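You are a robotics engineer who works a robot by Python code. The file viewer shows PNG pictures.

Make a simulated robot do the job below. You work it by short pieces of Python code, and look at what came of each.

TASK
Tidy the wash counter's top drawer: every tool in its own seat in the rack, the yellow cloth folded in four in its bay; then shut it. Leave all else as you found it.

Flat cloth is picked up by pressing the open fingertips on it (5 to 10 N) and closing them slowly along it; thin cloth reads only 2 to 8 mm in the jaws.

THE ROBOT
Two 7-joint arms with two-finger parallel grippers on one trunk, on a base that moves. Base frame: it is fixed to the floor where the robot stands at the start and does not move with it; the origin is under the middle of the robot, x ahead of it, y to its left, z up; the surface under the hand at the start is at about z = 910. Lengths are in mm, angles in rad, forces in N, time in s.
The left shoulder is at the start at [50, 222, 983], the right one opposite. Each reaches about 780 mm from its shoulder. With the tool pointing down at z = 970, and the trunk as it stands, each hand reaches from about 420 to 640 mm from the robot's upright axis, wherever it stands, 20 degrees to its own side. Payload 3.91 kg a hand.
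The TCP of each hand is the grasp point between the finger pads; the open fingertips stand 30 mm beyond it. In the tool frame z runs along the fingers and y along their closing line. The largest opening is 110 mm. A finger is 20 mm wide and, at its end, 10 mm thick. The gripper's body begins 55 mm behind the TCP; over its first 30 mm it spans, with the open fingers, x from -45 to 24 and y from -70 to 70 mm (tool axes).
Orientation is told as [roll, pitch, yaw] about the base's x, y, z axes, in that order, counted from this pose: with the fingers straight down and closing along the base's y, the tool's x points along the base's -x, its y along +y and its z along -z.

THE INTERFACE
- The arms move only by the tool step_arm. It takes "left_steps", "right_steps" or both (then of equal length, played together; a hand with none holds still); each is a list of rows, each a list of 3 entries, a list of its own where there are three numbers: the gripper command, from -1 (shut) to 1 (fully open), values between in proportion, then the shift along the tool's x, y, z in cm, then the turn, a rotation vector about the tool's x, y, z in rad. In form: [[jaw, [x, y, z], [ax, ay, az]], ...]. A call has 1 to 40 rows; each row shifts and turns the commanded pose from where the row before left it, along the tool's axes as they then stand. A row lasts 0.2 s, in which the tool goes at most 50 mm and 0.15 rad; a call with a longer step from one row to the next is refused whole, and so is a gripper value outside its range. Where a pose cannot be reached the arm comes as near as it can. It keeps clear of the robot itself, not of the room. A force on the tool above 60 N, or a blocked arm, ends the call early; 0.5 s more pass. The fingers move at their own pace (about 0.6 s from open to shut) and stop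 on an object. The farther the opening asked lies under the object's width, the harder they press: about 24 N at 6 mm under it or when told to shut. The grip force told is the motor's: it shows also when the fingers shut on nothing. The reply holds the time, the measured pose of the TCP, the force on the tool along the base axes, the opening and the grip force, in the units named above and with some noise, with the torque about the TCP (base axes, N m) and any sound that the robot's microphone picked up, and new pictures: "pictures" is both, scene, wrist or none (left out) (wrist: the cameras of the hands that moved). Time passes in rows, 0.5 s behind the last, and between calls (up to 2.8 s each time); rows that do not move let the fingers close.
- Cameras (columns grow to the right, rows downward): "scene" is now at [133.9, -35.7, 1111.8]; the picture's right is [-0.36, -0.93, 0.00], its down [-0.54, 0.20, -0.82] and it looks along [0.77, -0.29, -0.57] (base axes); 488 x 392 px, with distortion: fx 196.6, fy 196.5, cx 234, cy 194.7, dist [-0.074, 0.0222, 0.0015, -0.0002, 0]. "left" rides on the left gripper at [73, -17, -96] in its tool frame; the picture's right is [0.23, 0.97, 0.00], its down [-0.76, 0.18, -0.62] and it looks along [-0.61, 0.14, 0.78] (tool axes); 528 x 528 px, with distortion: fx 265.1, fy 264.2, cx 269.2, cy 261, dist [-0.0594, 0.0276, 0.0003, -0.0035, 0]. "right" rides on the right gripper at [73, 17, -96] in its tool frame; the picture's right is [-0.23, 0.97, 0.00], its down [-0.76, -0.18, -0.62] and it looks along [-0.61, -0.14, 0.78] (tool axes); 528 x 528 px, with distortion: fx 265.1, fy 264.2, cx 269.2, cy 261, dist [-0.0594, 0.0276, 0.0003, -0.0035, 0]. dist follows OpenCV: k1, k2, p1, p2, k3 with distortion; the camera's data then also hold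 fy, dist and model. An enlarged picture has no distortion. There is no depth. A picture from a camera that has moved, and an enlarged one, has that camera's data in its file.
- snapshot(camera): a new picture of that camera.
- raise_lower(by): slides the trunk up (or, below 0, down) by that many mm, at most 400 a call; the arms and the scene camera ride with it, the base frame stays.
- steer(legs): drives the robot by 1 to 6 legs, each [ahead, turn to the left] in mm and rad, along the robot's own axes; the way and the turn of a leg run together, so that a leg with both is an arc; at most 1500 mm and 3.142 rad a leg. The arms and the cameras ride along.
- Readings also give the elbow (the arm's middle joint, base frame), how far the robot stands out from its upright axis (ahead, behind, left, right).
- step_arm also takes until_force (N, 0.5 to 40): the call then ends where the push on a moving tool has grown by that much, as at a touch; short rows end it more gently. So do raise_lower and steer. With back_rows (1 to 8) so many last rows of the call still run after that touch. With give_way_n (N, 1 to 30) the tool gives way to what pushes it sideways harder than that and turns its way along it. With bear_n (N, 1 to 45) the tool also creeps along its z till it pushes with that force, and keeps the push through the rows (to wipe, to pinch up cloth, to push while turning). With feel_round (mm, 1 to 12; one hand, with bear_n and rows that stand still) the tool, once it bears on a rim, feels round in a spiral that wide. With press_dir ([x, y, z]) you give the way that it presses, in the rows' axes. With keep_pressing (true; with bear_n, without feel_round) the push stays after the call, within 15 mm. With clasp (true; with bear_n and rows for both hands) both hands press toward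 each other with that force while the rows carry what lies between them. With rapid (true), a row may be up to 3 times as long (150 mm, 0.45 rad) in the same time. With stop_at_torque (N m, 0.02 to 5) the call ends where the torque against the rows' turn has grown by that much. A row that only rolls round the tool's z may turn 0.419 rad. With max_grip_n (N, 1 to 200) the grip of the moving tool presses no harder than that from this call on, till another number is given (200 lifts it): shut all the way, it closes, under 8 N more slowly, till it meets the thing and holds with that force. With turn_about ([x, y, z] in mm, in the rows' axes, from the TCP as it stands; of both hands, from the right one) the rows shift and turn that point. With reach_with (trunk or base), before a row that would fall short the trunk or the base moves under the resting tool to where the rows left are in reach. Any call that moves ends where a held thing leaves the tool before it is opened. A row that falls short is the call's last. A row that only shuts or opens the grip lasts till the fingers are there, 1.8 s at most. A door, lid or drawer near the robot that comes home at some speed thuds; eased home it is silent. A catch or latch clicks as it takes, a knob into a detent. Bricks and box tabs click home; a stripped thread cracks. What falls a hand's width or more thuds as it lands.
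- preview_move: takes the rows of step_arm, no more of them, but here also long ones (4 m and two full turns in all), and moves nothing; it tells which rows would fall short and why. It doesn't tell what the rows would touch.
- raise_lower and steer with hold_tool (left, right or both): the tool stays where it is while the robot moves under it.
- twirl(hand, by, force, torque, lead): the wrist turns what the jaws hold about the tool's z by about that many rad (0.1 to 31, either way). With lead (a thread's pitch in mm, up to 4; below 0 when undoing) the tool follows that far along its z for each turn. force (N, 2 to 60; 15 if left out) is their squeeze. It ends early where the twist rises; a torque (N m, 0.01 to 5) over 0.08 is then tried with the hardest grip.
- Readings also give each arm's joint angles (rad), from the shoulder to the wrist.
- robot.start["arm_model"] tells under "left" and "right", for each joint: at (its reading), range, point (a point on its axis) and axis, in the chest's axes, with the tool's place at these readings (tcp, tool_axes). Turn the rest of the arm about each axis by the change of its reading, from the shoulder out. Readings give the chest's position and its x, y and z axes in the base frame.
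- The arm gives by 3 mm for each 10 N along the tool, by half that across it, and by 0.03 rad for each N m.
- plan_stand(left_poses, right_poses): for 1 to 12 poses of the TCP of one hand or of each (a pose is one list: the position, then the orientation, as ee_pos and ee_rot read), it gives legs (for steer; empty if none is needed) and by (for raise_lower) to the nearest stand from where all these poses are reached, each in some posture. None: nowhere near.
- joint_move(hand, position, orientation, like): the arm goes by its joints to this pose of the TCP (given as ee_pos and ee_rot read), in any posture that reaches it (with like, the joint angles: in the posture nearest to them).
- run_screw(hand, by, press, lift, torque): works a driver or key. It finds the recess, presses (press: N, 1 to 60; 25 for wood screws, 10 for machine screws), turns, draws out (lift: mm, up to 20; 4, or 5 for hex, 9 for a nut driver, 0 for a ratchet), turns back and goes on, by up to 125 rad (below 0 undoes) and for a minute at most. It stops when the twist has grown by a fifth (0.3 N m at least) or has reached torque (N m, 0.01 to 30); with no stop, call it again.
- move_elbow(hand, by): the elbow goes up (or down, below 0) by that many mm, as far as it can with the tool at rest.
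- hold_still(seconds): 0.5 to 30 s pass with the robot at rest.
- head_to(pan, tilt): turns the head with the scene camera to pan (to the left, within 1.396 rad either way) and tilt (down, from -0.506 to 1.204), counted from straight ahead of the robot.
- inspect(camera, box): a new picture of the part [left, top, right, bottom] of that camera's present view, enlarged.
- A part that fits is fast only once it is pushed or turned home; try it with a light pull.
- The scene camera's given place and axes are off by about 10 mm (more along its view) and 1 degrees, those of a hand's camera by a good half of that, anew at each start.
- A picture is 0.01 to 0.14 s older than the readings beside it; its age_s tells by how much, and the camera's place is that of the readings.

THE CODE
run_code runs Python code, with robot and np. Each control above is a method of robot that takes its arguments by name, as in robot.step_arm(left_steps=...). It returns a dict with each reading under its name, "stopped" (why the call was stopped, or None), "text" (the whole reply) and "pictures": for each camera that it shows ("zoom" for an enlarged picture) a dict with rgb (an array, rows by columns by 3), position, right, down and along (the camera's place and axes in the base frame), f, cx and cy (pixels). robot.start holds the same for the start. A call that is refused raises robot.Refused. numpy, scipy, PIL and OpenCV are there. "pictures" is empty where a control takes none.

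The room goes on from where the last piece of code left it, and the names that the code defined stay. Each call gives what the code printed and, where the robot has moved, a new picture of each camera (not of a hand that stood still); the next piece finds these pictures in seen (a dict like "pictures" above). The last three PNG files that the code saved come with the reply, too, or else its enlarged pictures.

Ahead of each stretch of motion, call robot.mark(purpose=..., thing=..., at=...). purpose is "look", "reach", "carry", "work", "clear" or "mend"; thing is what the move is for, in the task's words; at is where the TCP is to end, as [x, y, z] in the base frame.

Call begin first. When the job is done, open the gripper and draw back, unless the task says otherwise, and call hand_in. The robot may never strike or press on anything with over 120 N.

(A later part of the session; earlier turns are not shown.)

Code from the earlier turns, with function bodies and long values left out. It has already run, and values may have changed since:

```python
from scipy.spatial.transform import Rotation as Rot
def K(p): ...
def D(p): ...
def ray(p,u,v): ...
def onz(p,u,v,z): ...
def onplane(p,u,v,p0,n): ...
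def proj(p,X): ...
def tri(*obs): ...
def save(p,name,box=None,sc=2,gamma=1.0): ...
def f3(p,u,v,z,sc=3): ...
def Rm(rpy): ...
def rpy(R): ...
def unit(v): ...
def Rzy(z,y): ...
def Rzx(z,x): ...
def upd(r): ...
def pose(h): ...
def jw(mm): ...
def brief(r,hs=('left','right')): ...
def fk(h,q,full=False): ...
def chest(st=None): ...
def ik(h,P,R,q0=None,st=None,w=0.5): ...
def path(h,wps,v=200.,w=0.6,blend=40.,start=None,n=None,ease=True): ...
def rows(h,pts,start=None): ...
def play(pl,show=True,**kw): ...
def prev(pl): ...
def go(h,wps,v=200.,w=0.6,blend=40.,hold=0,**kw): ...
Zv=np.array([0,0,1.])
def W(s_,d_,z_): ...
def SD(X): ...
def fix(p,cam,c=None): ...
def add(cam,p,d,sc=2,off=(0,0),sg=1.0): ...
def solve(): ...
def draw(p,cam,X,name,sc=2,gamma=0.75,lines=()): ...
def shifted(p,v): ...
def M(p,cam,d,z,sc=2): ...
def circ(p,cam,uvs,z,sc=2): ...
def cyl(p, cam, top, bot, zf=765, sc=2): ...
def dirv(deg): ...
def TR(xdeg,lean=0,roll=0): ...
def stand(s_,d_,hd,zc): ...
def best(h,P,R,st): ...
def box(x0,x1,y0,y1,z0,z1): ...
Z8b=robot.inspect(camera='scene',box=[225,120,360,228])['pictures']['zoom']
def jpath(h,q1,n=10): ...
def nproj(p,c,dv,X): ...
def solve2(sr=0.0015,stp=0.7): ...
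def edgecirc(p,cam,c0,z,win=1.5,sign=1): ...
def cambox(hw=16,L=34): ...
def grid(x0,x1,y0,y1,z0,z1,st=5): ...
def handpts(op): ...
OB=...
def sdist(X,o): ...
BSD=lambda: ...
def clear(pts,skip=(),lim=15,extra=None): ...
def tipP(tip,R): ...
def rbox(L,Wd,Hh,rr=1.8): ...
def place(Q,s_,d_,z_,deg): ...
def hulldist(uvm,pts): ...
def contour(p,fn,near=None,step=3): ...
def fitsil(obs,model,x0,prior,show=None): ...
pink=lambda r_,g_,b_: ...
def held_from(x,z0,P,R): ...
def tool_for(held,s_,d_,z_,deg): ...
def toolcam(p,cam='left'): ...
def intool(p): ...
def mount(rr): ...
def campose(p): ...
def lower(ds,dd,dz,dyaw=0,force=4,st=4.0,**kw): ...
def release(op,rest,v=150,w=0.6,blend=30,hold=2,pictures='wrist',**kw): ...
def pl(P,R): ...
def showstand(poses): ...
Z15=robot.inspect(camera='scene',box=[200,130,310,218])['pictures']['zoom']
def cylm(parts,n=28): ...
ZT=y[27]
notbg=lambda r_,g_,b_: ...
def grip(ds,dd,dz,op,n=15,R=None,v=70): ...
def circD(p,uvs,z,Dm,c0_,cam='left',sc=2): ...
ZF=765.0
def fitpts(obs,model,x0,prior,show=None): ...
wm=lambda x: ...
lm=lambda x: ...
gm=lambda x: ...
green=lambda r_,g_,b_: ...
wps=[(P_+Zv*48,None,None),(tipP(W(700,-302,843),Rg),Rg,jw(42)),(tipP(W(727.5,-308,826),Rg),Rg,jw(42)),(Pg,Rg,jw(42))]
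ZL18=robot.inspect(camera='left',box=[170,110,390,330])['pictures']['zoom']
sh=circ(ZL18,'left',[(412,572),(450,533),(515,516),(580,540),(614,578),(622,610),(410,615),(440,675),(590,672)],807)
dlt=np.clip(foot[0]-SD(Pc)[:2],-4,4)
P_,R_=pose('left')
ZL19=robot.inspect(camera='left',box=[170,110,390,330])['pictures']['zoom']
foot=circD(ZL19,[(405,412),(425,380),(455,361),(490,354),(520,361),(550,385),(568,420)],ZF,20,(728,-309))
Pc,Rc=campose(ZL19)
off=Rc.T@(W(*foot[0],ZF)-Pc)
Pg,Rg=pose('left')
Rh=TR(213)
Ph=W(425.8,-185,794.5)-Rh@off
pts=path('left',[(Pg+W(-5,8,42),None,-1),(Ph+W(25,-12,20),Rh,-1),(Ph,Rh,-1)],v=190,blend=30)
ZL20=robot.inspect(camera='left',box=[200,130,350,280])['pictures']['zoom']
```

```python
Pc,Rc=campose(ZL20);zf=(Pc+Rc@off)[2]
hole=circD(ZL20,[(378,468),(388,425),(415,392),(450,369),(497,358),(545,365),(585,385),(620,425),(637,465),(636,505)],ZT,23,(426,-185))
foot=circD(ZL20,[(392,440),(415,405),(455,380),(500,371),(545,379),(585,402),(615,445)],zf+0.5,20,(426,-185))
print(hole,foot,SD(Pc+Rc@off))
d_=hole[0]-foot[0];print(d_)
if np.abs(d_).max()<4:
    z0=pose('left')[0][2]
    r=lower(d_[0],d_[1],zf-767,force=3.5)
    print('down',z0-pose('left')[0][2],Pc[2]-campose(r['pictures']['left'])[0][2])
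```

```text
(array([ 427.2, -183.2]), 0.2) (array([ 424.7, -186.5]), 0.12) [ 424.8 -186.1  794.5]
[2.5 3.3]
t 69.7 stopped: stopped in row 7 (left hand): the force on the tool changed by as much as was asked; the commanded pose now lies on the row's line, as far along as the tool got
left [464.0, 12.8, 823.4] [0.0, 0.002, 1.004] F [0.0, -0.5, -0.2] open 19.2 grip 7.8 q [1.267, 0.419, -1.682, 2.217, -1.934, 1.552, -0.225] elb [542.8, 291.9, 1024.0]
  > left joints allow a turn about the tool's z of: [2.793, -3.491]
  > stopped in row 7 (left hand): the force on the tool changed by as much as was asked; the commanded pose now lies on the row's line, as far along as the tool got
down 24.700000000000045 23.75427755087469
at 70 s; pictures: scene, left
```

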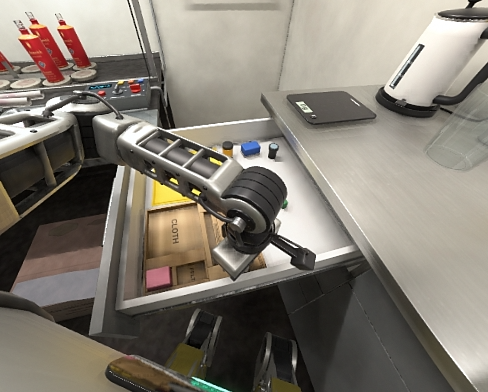

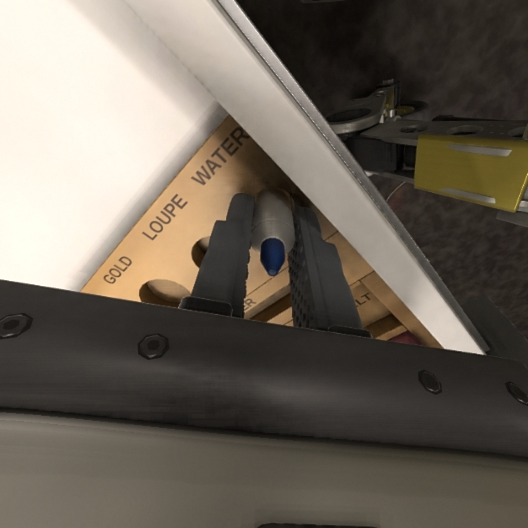

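```python
OB['water2']=('c',425.8,-185,10,815);OB['nozzle2']=('c',425.8,-185,4.5,839)
for xd in (270,255):
  for ln in (22,28,34):
    R=TR(xd,-ln);P=W(760.5,-373.5,804)-R[:,2]*19
    q,e,er,el=ik('left',P,R,[1.4,0.1,-1.5,0.8,-1.7,1.3,-0.4]);print(xd,ln,clear([(P,R,jw(48))],lim=22,skip=('loupe','floor')),np.round(q,2).tolist(),round(e,1))
for xd in (270,245,225):
    R=TR(xd,-28);P=W(471.9,-185,809)-R[:,2]*19
    q,e,er,el=ik('left',P,R,[1.3,0.5,-1.6,2.2,-1.9,1.3,0.3]);print(xd,clear([(P,R,jw(39))],lim=22),np.round(q,2).tolist(),round(e,1))
```

```text
270 22 {('finger', 'counter'): 16.6, ('body', 'counter'): 7.0} [1.33, -0.0, -1.37, 0.4, -1.59, 1.13, -0.73] 0.0
270 28 {('finger', 'felt'): 21.9, ('body', 'counter'): 15.1} [1.28, 0.12, -1.34, 0.6, -1.58, 1.04, -0.68] 0.0
270 34 {('tip', 'felt'): 21.8, ('finger', 'felt'): 20.8} [1.23, 0.2, -1.3, 0.72, -1.57, 0.96, -0.69] 0.0
255 22 {('finger', 'counter'): 6.0, ('body', 'counter'): -7.6} [1.35, -0.11, -1.29, 0.14, -1.55, 1.2, -1.15] 6.5
255 28 {('finger', 'counter'): 13.1, ('body', 'counter'): -0.2} [1.33, -0.08, -1.23, 0.14, -1.5, 1.17, -1.23] 3.1
255 34 {('finger', 'counter'): 19.6, ('body', 'counter'): 7.5} [1.31, -0.05, -1.19, 0.14, -1.41, 1.15, -1.31] 0.6
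270 {('tip', 'rack'): 8.1, ('tip', 'water2'): 6.1, ('tip', 'nozzle2'): 11.6, ('finger', 'water2'): 3.4, ('finger', 'nozzle2'): 4.1} [1.08, 0.86, -1.6, 2.4, -2.35, 1.12, 0.58] 0.0
245 {('tip', 'rack'): 8.1, ('tip', 'water2'): 3.0, ('tip', 'nozzle2'): 8.5, ('finger', 'water2'): 10.5, ('finger', 'nozzle2'): 11.0} [1.19, 0.88, -1.64, 2.28, -1.97, 0.97, -0.06] 0.0
225 {('tip', 'rack'): 8.1, ('tip', 'water2'): 8.8, ('tip', 'nozzle2'): 14.3, ('finger', 'water2'): 20.1} [1.18, 0.84, -1.58, 2.16, -1.7, 1.04, -0.57] 0.0
at 70 s; pictures: none, as the robot has not moved
```

```python
P_,R_=pose('left')
robot.mark(purpose='clear',thing='water bottle',at=(P_+Zv*58).tolist())
r=release(28,[(P_+Zv*58,None,None)],pictures='none')
Rg=TR(270,-29);Pg=W(760.5,-373.5,804)-Rg[:,2]*19;pre=Pg-Rg[:,2]*42
pts=path('left',[(W(690,-300,885),Rg,jw(50)),(pre,Rg,jw(50))],v=200,w=0.62,blend=50);print(clear(pts));prev({'left':pts})
robot.mark(purpose='reach',thing='loupe',at=Pg.tolist())
r=play({'left':pts},pictures='wrist')
ZL21=robot.inspect(camera='left',box=[170,90,390,310])['pictures']['zoom'];save(ZL21,'a.png',sc=2,gamma=0.8)
print(SD(pose('left')[0]),SD(campose(ZL21)[0]),SD(pre))
```

```text
t 71.6 stopped: None
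left [463.6, 12.3, 882.9] [-0.001, 0.001, 1.008] F [-0.6, -0.1, 0.2] open 28.1 grip 0.1 q [1.367, 0.408, -1.555, 2.269, -1.756, 1.639, -0.19] elb [551.6, 285.0, 1053.0]
  > left joints allow a turn about the tool's z of: [2.793, -3.316]
{('tip', 'nozzle2'): 14.0}
13 rows: every row is in reach
t 74.6 stopped: None
left [835.5, 7.3, 857.4] [0.002, 0.507, 1.998] F [-1.1, 0.6, 0.9] open 50.4 grip 0.0 q [1.278, 0.262, -1.244, 0.843, -1.677, 1.126, -0.576] elb [554.7, 246.4, 1035.4]
  > left joints allow a turn about the tool's z of: [2.443, -3.491]
[ 762.1 -342.4  857.4] [ 762.5 -343.6  856.4] [ 760.5 -343.9  857.4]
at 75 s; pictures: scene, left, a.png
```

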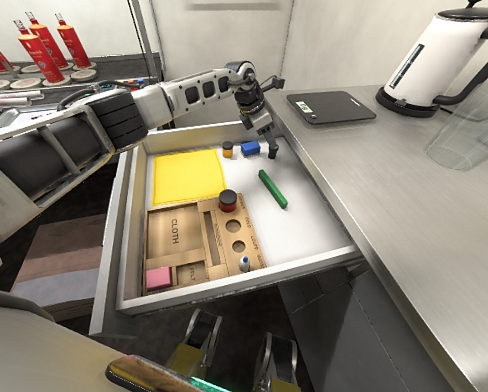

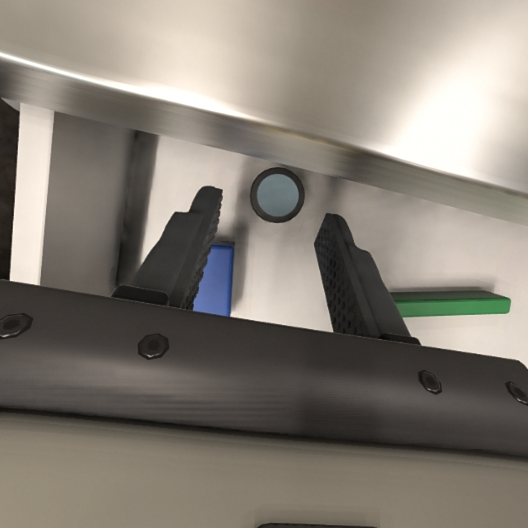

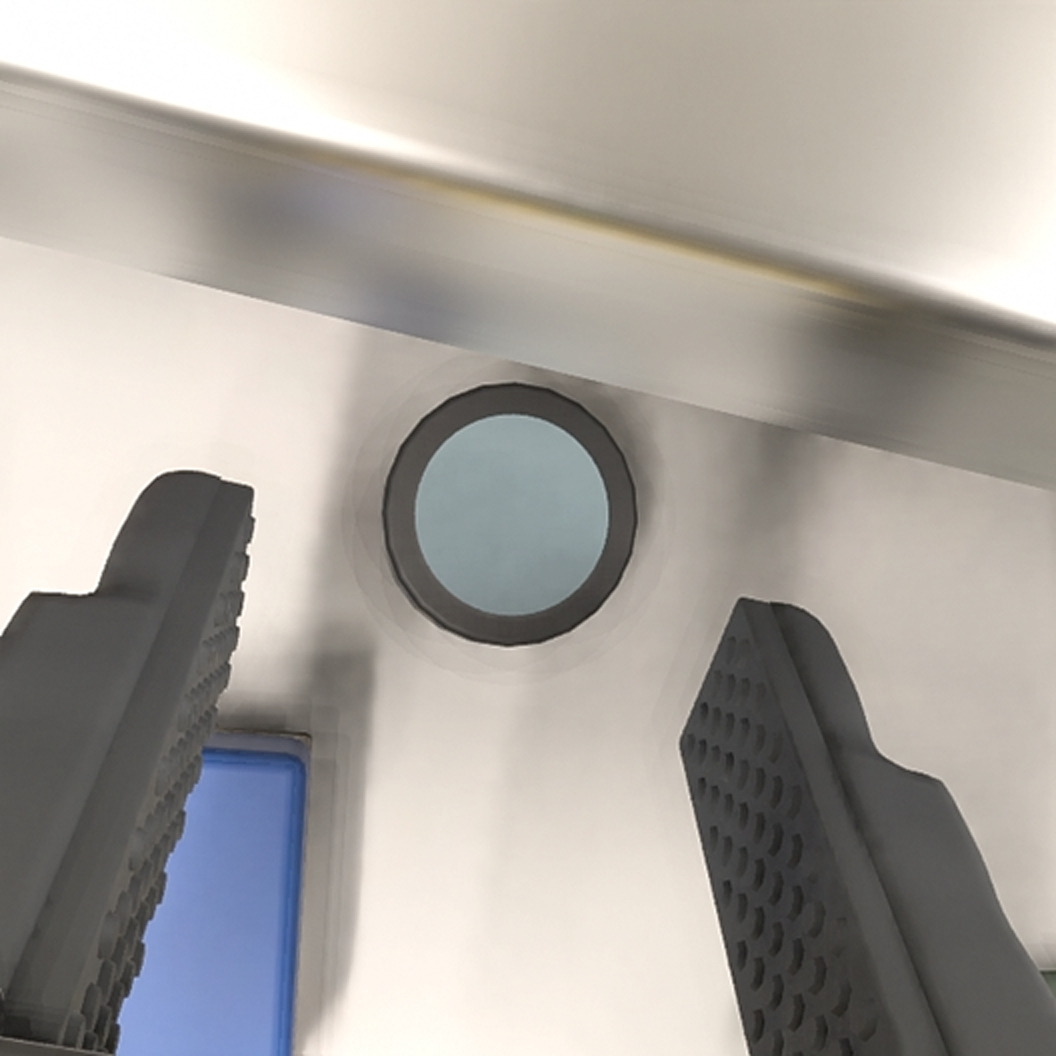

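```python
ring=circ(ZL21,'left',[(384,515),(420,420),(510,383),(600,420),(638,515),(600,607),(508,646),(420,607)],808.5);print(ring)
print('edge',SD(onz(fix(ZL21,'left'),250,357/2,874)),SD(onz(fix(ZL21,'left'),250,185/2,908)))
Pc,Rc=campose(ZL21);Pgt=W(ring[0][0],ring[0][1],803.5)-Rg[:,2]*19;d_=SD(Pgt-Pc);print(d_)
r=grip(*d_,44,n=14,R=Rg)
ZL22=robot.inspect(camera='left',box=[170,110,390,330])['pictures']['zoom'];save(ZL22,'a.png',sc=2,gamma=0.8)
print(SD(pose('left')[0]),SD(campose(ZL22)[0]))
```

```text
(array([ 758.6, -372.1,   31.7]), 0.1)
edge [ 769.6 -375.7  874. ] [ 774.1 -375.   908. ]
[ -4.  -19.3 -36.2]
t 76.8 stopped: None
left [841.3, -12.2, 820.2] [-0.009, 0.502, 2.001] F [-0.3, 0.0, 2.5] open 30.9 grip 12.4 q [1.244, 0.147, -1.257, 0.67, -1.686, 1.052, -0.644] elb [552.7, 210.0, 1021.9]
  > left joints allow a turn about the tool's z of: [2.269, -3.665]
[ 759.3 -362.5  820.2] [ 757.4 -364.5  820.3]
at 77 s; pictures: scene, left, a.png
```

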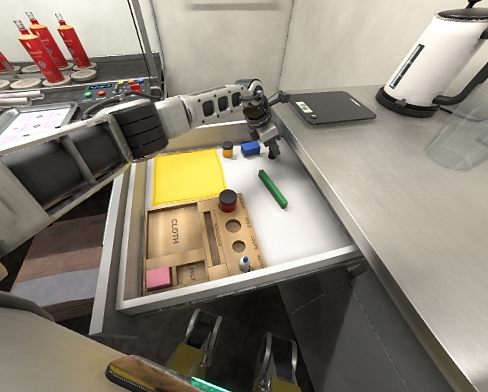

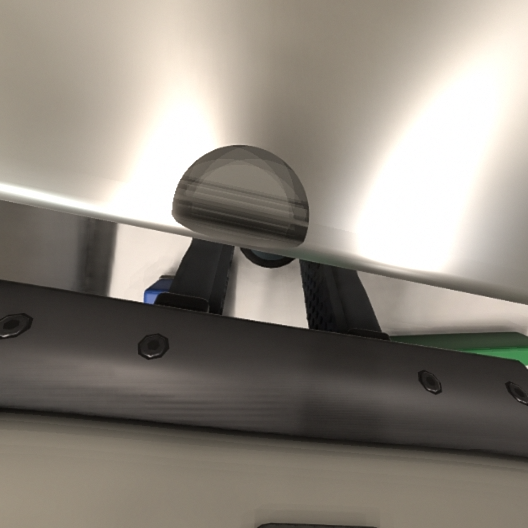

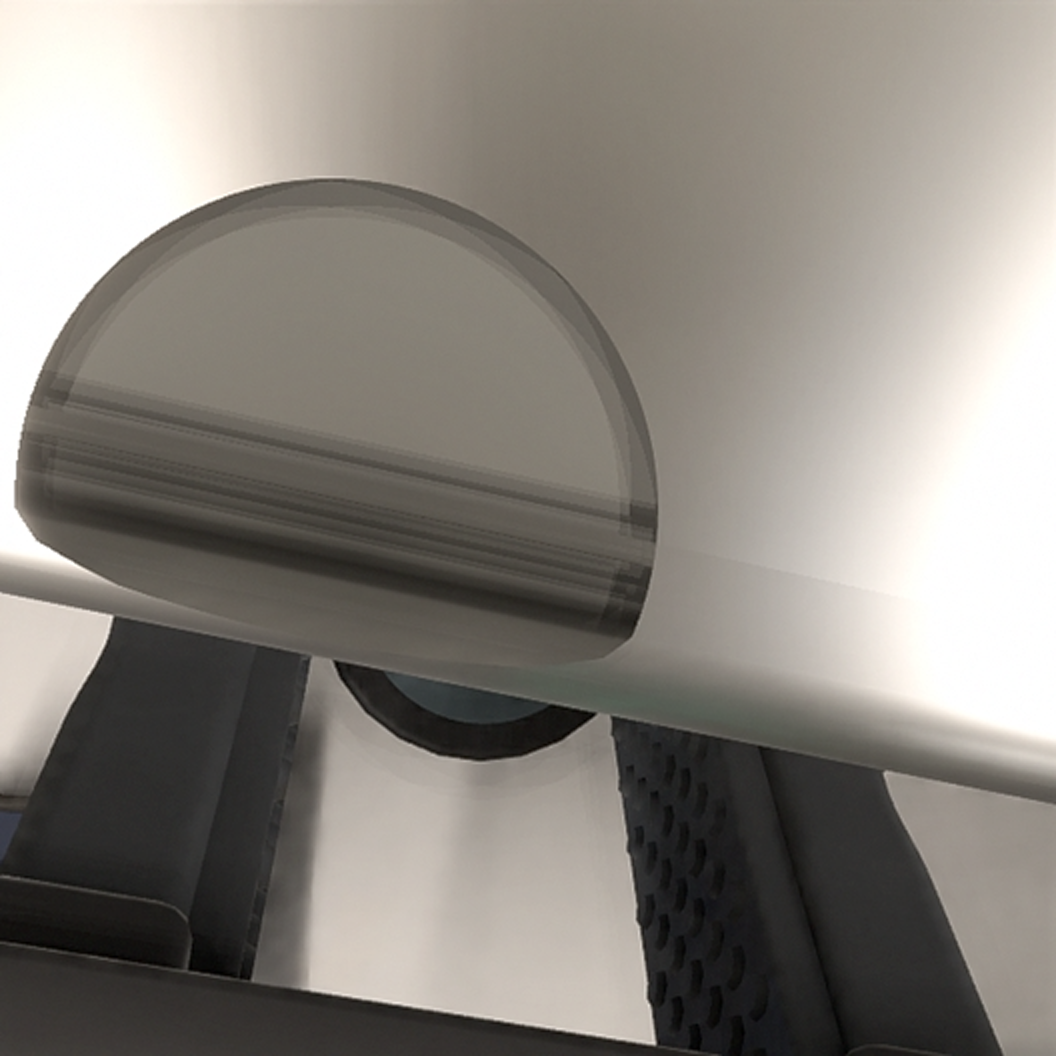

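```python
OB.pop('loupe')
Pg,Rg=pose('left');Pc,Rc=campose(ZL22)
off=Rg.T@(W(758.3,-372.8,ZF)-(Pg+Pc)/2);off[1]=0.5*off[1];print(off)
Rh=Rot.from_euler('z',np.radians(-48)).as_matrix()@Rg;Ph=W(471.9,-185,794)-Rh@off
held=(cylm([(13,0),(16,44)])@Rg)+off
pts=path('left',[(Pg+W(-8,35,42),None,-1),(W(540,-268,812)-Rh@off,Rh,-1),(Ph+W(4,-6,16),Rh,-1),(Ph,Rh,-1)],v=180,blend=30)
print(clear(pts,extra=held));prev({'left':pts})
robot.mark(purpose='carry',thing='loupe',at=(Ph-Zv*24).tolist())
r=play({'left':pts},pictures='both')
ZL23=robot.inspect(camera='left',box=[150,90,400,340])['pictures']['zoom'];save(ZL23,'a.png',sc=2,gamma=0.7)
Z23=robot.inspect(camera='scene',box=[200,205,280,280])['pictures']['zoom'];save(Z23,'b.png',sc=2,gamma=0.7)
```

```text
[-18.4   0.2  52.9]
{('held', 'floor'): 13.6, ('held', 'rack'): 7.5}
14 rows: every row is in reach
t 80.0 stopped: None
left [508.4, 36.4, 850.3] [-0.005, 0.505, 1.171] F [-0.3, 0.2, -0.3] open 30.9 grip 12.0 q [1.052, 0.836, -1.354, 2.185, -1.669, 1.197, -0.621] elb [475.4, 401.2, 1009.5]
  > left joints allow a turn about the tool's z of: [2.269, -3.665]
at 80 s; pictures: scene, left, a.png, b.png
```

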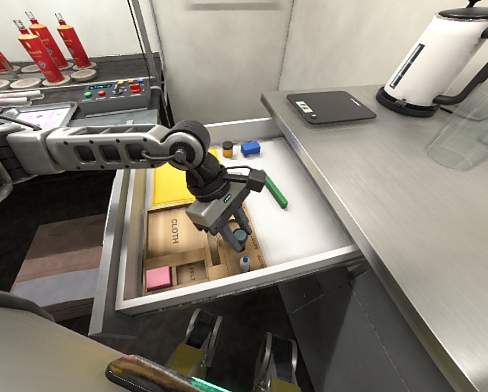

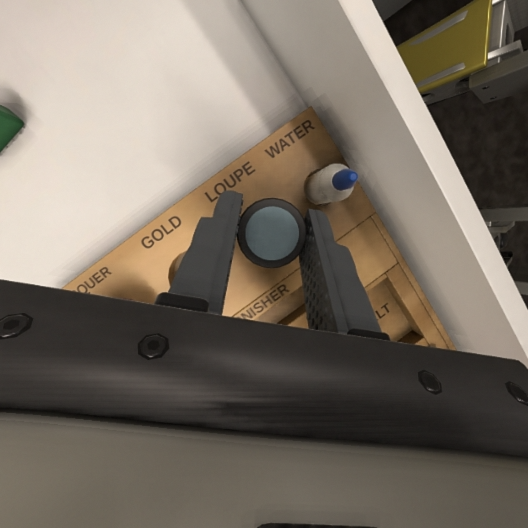

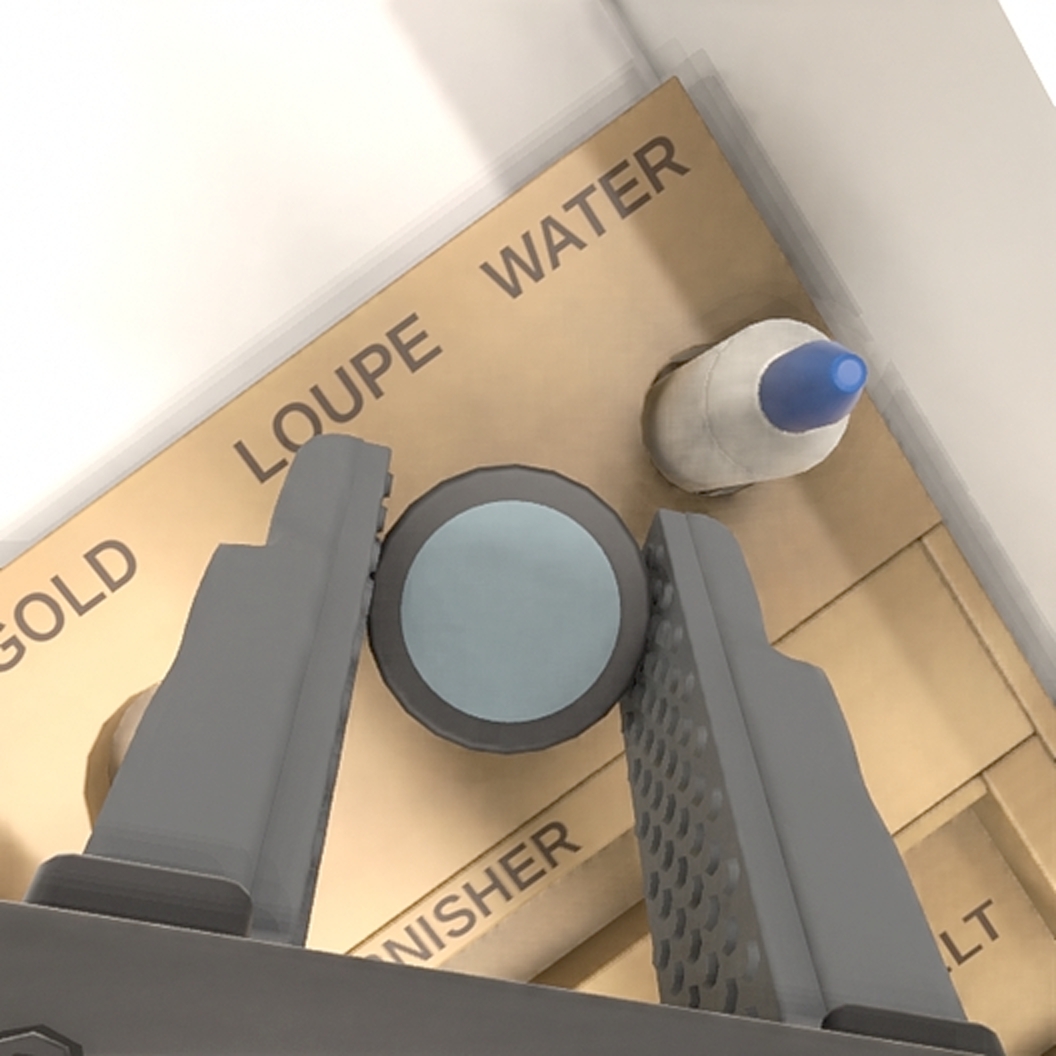

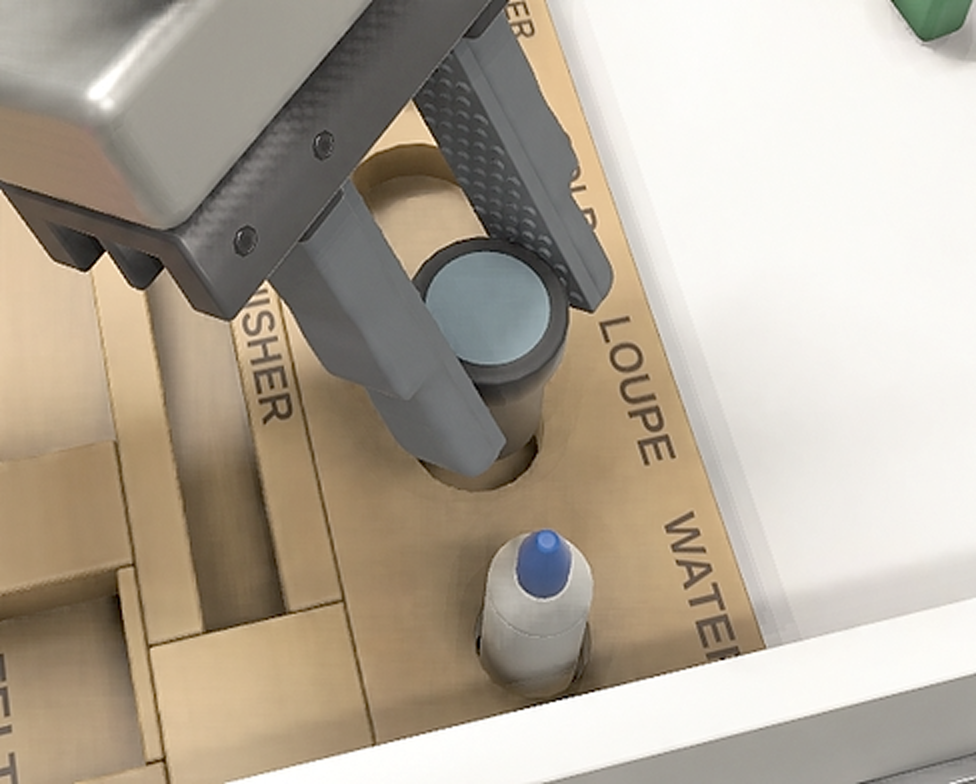

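```python
Pc,Rc=campose(ZL23);ft=SD(Pc+Rc@off);print(ft)
ring=circ(ZL23,'left',[(368,610),(410,505),(510,464),(610,505),(645,560),(620,700),(510,753),(410,712)],ft[2]+43.5);print('ring',ring)
lens=circ(ZL23,'left',[(401,610),(512,501),(621,610),(510,722),(433,533),(589,688)],ft[2]+44);print('lens',lens)
m=M(ZL23,'left',{'rk_nb':(676,74),'seam':(942,522),'seam2':(350,950),'back':(0,570),'felt_nb':(987,793)},ZT)
hw=circD(ZL23,[(642,420),(655,380),(690,348),(660,472),(700,494),(745,487)],ZT,23,(426,-185));print(hw)
print('scene: hole',circD(Z23,[(418,460),(440,482),(475,491),(510,483),(532,463),(539,445)],ZT,29,(472,-185),'scene'),'foot',circD(Z23,[(503,456),(522,447),(537,428),(543,408)],ft[2]+.5,26,(472,-185),'scene'),'lens',circ(Z23,'scene',[(426,300),(485,251),(550,305),(500,365),(530,265),(440,270)],ft[2]+44))
```

```text
[ 470.6 -186.2  795.3]
ring (array([ 471.6, -184.8,   31.6]), 0.1)
lens (array([ 471.7, -184.7,   24.2]), 0.1)
rk_nb [ 401.8 -229.   785.2]; seam [ 402.4 -148.5  785.2]; seam2 [ 522.6 -148.8  785.2]; back [ 527.7 -229.2  785.2]; felt_nb [ 419.9 -104.6  785.2]; 
(array([ 425. , -183.9]), 0.2)
scene: hole (array([ 471.8, -184.8]), 0.21) foot (array([ 472.5, -186. ]), 0.12) lens (array([ 472. , -185.5,   24.3]), 0.2)
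at 80 s; pictures: none, as the robot has not moved
```

```python
z0=pose('left')[0][2]
r=lower(-0.6,0.85,28,force=3.5)
print('down',z0-pose('left')[0][2],Pc[2]-campose(r['pictures']['left'])[0][2])
Z24=robot.inspect(camera='scene',box=[200,205,280,280])['pictures']['zoom'];save(Z24,'b.png',sc=2,gamma=0.7)
```

```text
t 82.2 stopped: stopped in row 7 (left hand): the force on the tool changed by as much as was asked; the commanded pose now lies on the row's line, as far along as the tool got
left [508.7, 35.5, 825.9] [-0.005, 0.505, 1.171] F [0.2, -0.2, 1.7] open 30.9 grip 12.5 q [1.005, 0.827, -1.384, 2.154, -1.723, 1.159, -0.649] elb [468.1, 399.1, 999.2]
  > left joints allow a turn about the tool's z of: [2.269, -3.665]
  > stopped in row 7 (left hand): the force on the tool changed by as much as was asked; the commanded pose now lies on the row's line, as far along as the tool got
down 24.399999999999977 25.358752104027303
at 82 s; pictures: scene, left, b.png
```

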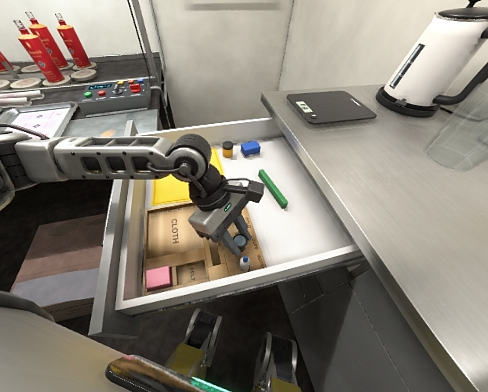

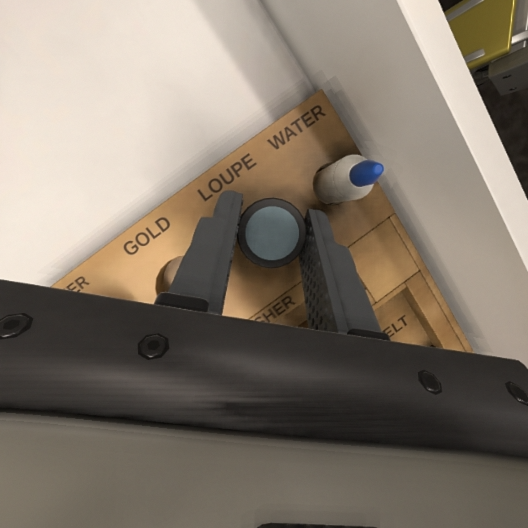

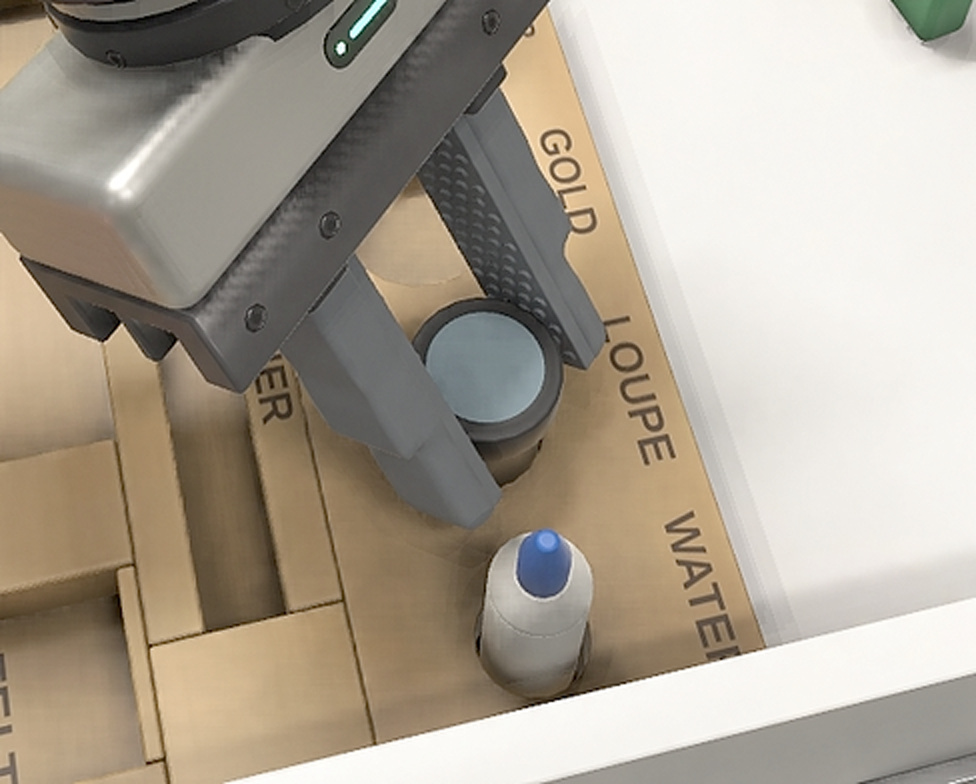

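```python
OB['loupe2']=('c',471.9,-185,16,814)
P_,R_=pose('left');up=P_+Zv*30-R_[:,2]*20
robot.mark(purpose='clear',thing='loupe',at=up.tolist())
r=release(39,[(up,None,None)],pictures='none')
Rg=TR(185,6);Pg=tipP(W(800.5,-232.5,792),Rg)
pts=path('left',[(tipP(W(770,-228,850),Rg),Rg,jw(52)),(tipP(W(799,-232.5,826),Rg),Rg,jw(52)),(Pg,Rg,jw(52))],v=190,w=0.62,blend=25)
print(clear(pts));prev({'left':pts})
robot.mark(purpose='reach',thing='gold jar',at=Pg.tolist())
r=play({'left':pts},pictures='wrist')
ZL25=robot.inspect(camera='left',box=[170,110,390,330])['pictures']['zoom'];save(ZL25,'a.png',sc=2,gamma=0.8)
print(SD(pose('left')[0]),SD(campose(ZL25)[0]),SD(Pg))
```

```text
t 83.9 stopped: None
left [510.6, 44.8, 872.7] [-0.005, 0.505, 1.171] F [0.1, 0.6, -0.1] open 38.8 grip 0.0 q [1.087, 0.864, -1.309, 2.211, -1.604, 1.239, -0.62] elb [474.3, 408.3, 1021.7]
  > left joints allow a turn about the tool's z of: [2.269, -3.491]
{('tip', 'gold'): 8.6, ('tip', 'felt'): 8.2, ('finger', 'gold'): 9.3}
12 rows: every row is in reach
t 86.7 stopped: None
left [822.3, 120.8, 821.9] [-0.002, -0.105, 0.513] F [-0.1, -0.5, 0.1] open 51.8 grip 0.0 q [1.353, 0.293, -1.475, 0.787, -1.836, 1.398, -2.028] elb [558.6, 255.4, 1048.0]
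  > left joints allow a turn about the tool's z of: [0.873, -5.061]
[ 797.6 -233.8  821.9] [ 798.6 -234.6  823. ] [ 797.4 -232.8  821.8]
at 87 s; pictures: scene, left, a.png
```

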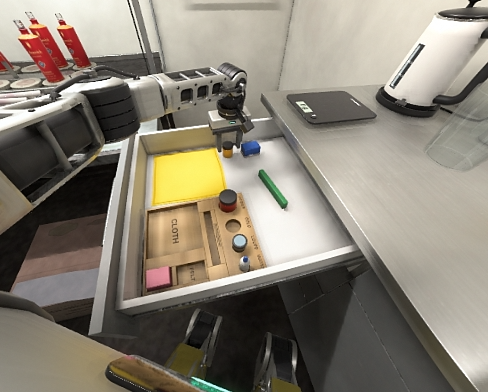

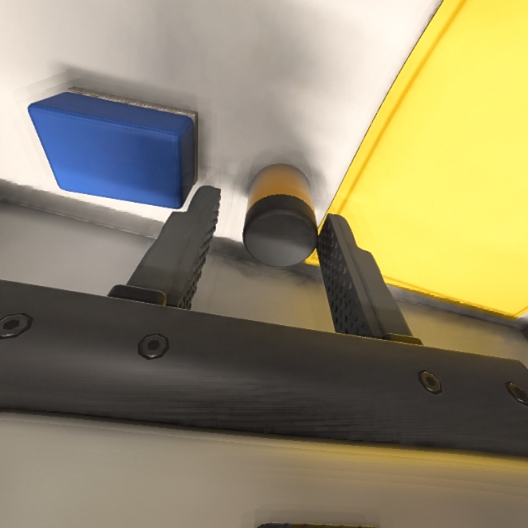

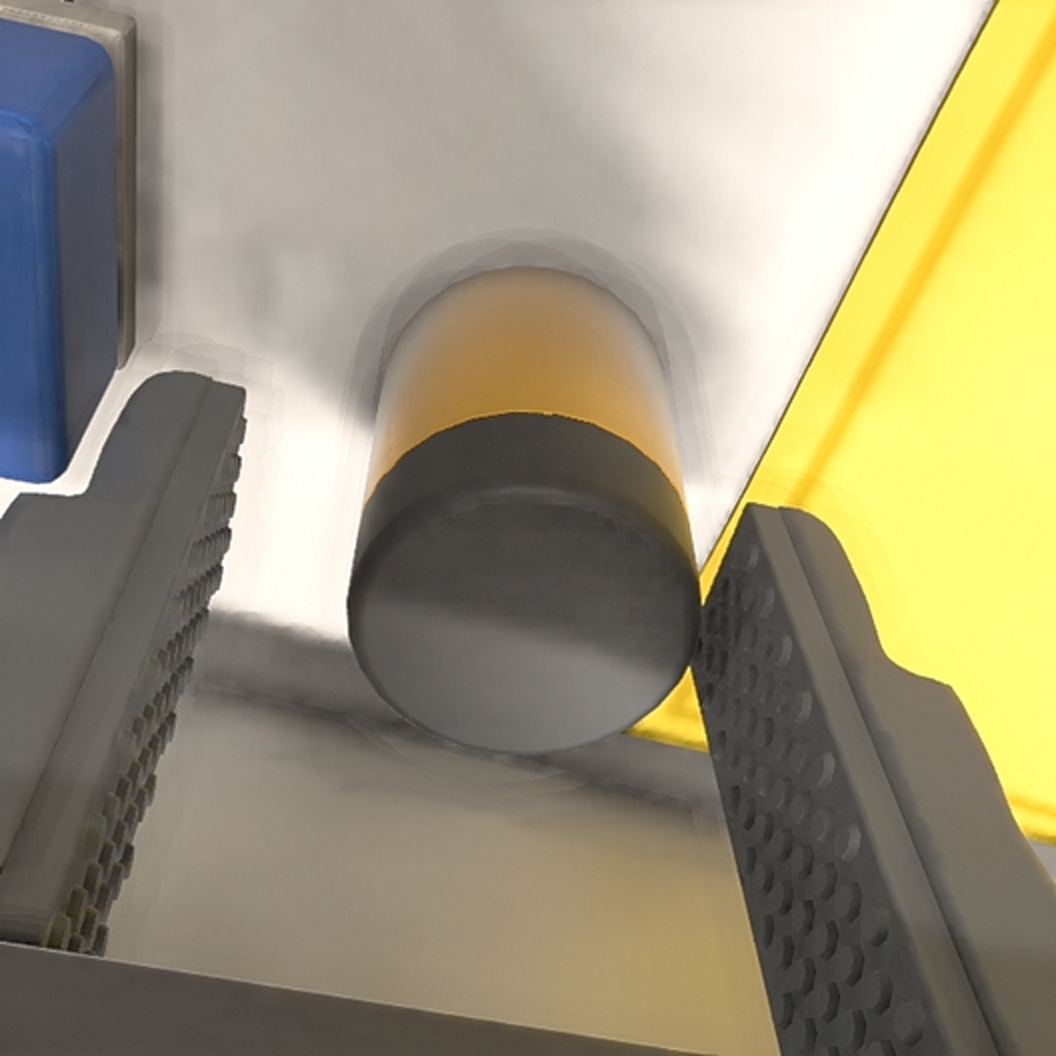

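```python
ZL25f=robot.inspect(camera='left',box=[15,50,225,260])['pictures']['zoom']
ZL25c=robot.snapshot(camera='left')['pictures']['left']
foot=circD(ZL25,[(386,365),(415,315),(470,277),(530,266),(580,278),(630,315),(665,380)],ZF+.5,34,(801,-233))
Pc,Rc=campose(ZL25);want=W(*foot[0],801)-Rc[:,2]*21;d_=SD(want-Pc);print(foot,d_)
d_=np.clip(d_,-5,5);d_[2]=0
P_,R_=pose('left');Pg=P_+W(*d_)
r=play({'left':[(Pg,R_,jw(44)),(Pg,R_,-1.0)]},max_grip_n=14,pictures='wrist')
off=Rc.T@(W(*foot[0],ZF)-(Pc+W(*d_)));off[1]=0;print(off)
OB.pop('gold')
if r['stopped'] is None and 30<r['left_opening']<37:
    Pg,Rg=pose('left');Rh=Rg;Ph=W(524.9,-184.9,794.5)-Rh@off
    pts=path('left',[(Pg+W(-10,0,45),None,-1),(W(580,-245,832)-Rh@off,None,-1),(Ph+W(0,-8,32),Rh,-1),(Ph,Rh,-1)],v=180,blend=25)
    print(clear(pts,extra=(cylm([(17,0),(17,20),(17,44)])@Rg)+off))
```

```text
(array([ 800.7, -229.8]), 0.5) [-0.1  4.7 -1.1]
t 87.8 stopped: None
left [819.3, 124.8, 822.7] [-0.002, -0.107, 0.513] F [-0.2, -0.3, 0.1] open 32.8 grip 12.8 q [1.351, 0.316, -1.477, 0.822, -1.836, 1.398, -2.016] elb [556.2, 258.0, 1048.2]
  > left joints allow a turn about the tool's z of: [0.873, -5.061]
[ 3.8  0.  57.9]
{('held', 'lacq2'): 12.6, ('held', 'rack'): 8.0}
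at 88 s; pictures: scene, left, 133_zoom.png
```

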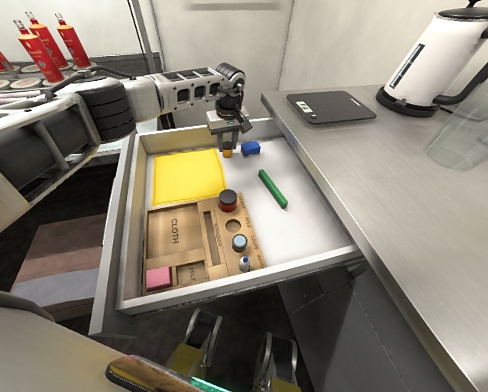

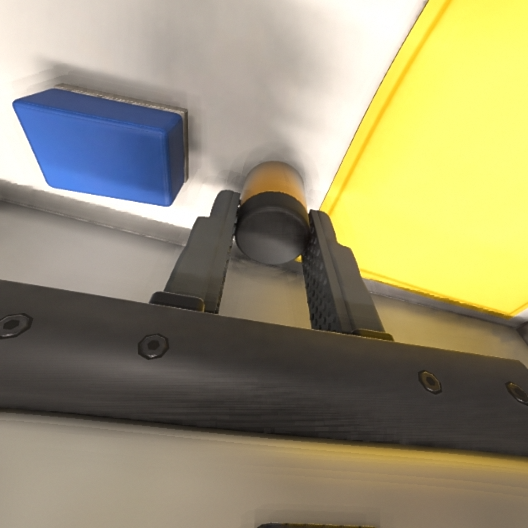

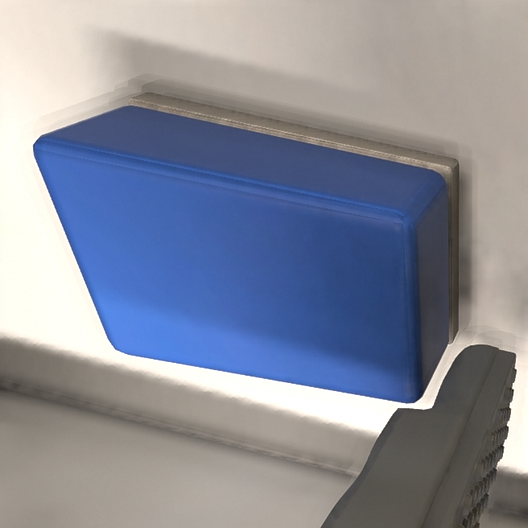

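```python
robot.mark(purpose='carry',thing='gold jar',at=(Ph-Zv*25).tolist())
r=play({'left':pts},pictures='both')
ZL26=robot.inspect(camera='left',box=[185,110,365,290])['pictures']['zoom'];save(ZL26,'a.png',sc=2,gamma=0.7)
```

```text
t 90.6 stopped: None
left [552.3, 50.8, 853.1] [-0.002, -0.106, 0.515] F [0.8, 0.5, -1.0] open 32.8 grip 12.6 q [1.302, 0.559, -1.541, 2.103, -1.916, 1.642, -1.002] elb [532.4, 333.5, 1042.2]
  > left joints allow a turn about the tool's z of: [2.094, -4.189]
at 91 s; pictures: scene, left, a.png
```

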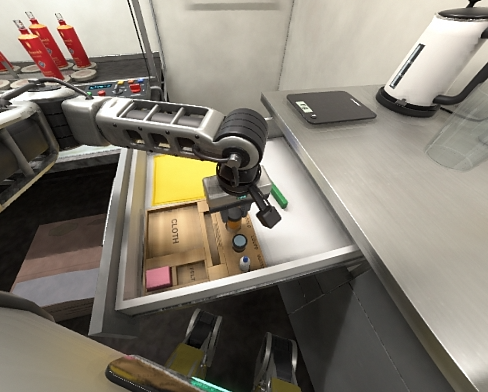

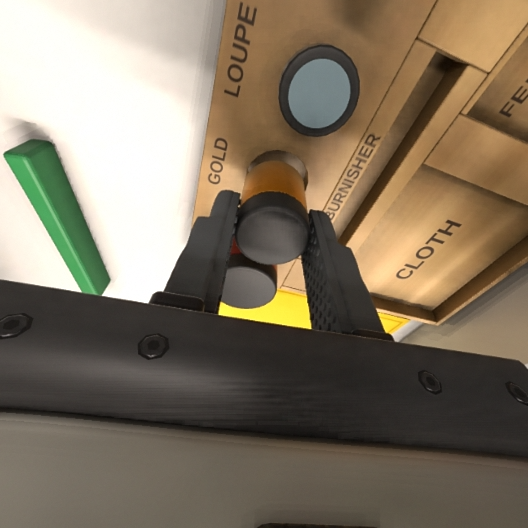

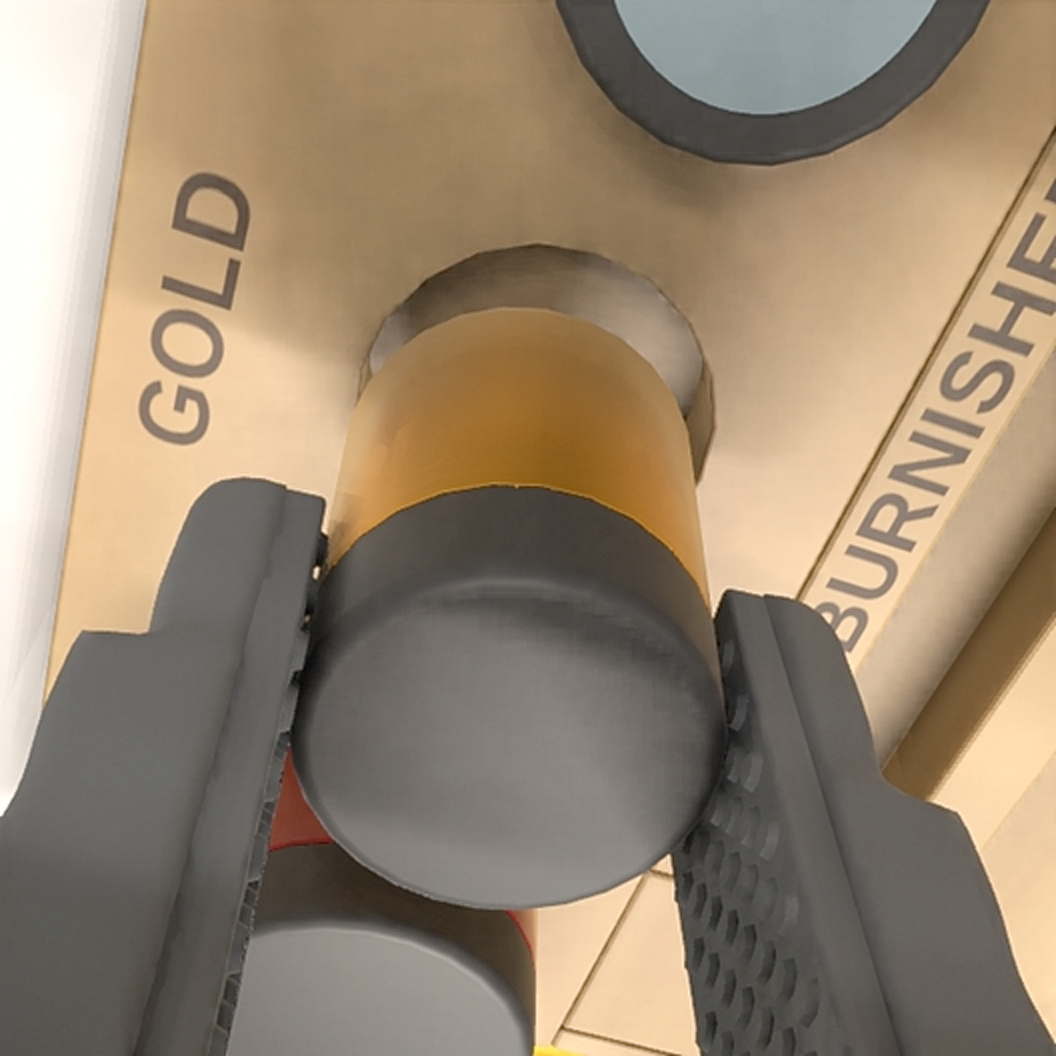

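```python
Pc,Rc=campose(ZL26);zf=(Pc+Rc@off)[2]
hole=circD(ZL26,[(360,380),(382,322),(422,282),(478,253),(538,243),(606,257),(655,285),(693,325),(713,378),(715,430),(699,482)],ZT,37,(525,-185))
foot=circD(ZL26,[(352,420),(372,378),(410,340),(465,313),(520,307),(580,318),(635,350),(672,390),(686,425)],zf+0.5,34,(525,-185))
print(hole,foot,SD(Pc+Rc@off))
d_=hole[0]-foot[0];print(d_)
if np.abs(d_).max()<4.5:
    z0=pose('left')[0][2]
    r=lower(d_[0],d_[1],zf-767,force=3.5)
    print('down',z0-pose('left')[0][2],Pc[2]-campose(r['pictures']['left'])[0][2])
blue=lambda r_,g_,b_:(b_>r_*1.45)&(b_>45)
xf=fitsil([(ZL25f,'left',contour(ZL25f,blue),1),(Z15,'scene',contour(Z15,blue,(220,80)),.5),(Z8b,'scene',contour(Z8b,blue,(170,65)),.5)],lambda x:place(rbox(x[3],x[4],x[5]),x[0],x[1],x[6],x[2]),[798,-309,98,56,35,25,771],[9,9,9,5,5,5,1],'a.png')
M(ZL25f,'left',{'a':(262,200),'b':(918,320),'c':(914,678)},770)
```

```text
(array([ 525.6, -184. ]), 0.44) (array([ 526.3, -185.7]), 0.22) [ 526.9 -186.6  795.8]
[-0.6  1.7]
t 92.8 stopped: stopped in row 8 (left hand): the force on the tool changed by as much as was asked; the commanded pose now lies on the row's line, as far along as the tool got
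left [551.5, 50.1, 827.9] [-0.001, -0.107, 0.513] F [-0.6, 0.8, 1.1] open 32.8 grip 12.9 q [1.257, 0.557, -1.585, 2.079, -1.983, 1.6, -1.007] elb [530.8, 330.6, 1028.5]
  > left joints allow a turn about the tool's z of: [2.094, -4.189]
  > stopped in row 8 (left hand): the force on the tool changed by as much as was asked; the commanded pose now lies on the row's line, as far along as the tool got
down 25.200000000000045 27.909519059588547
[795.32, -308.34, 97.19, 54.79, 36.3, 25.86, 770.88] [0.33, 0.49, 0.37]
a [ 780.5 -337.2  770. ]; b [ 771.5 -279.9  770. ]; c [ 808.1 -275.7  770. ];
at 93 s; pictures: scene, left, a.png
```

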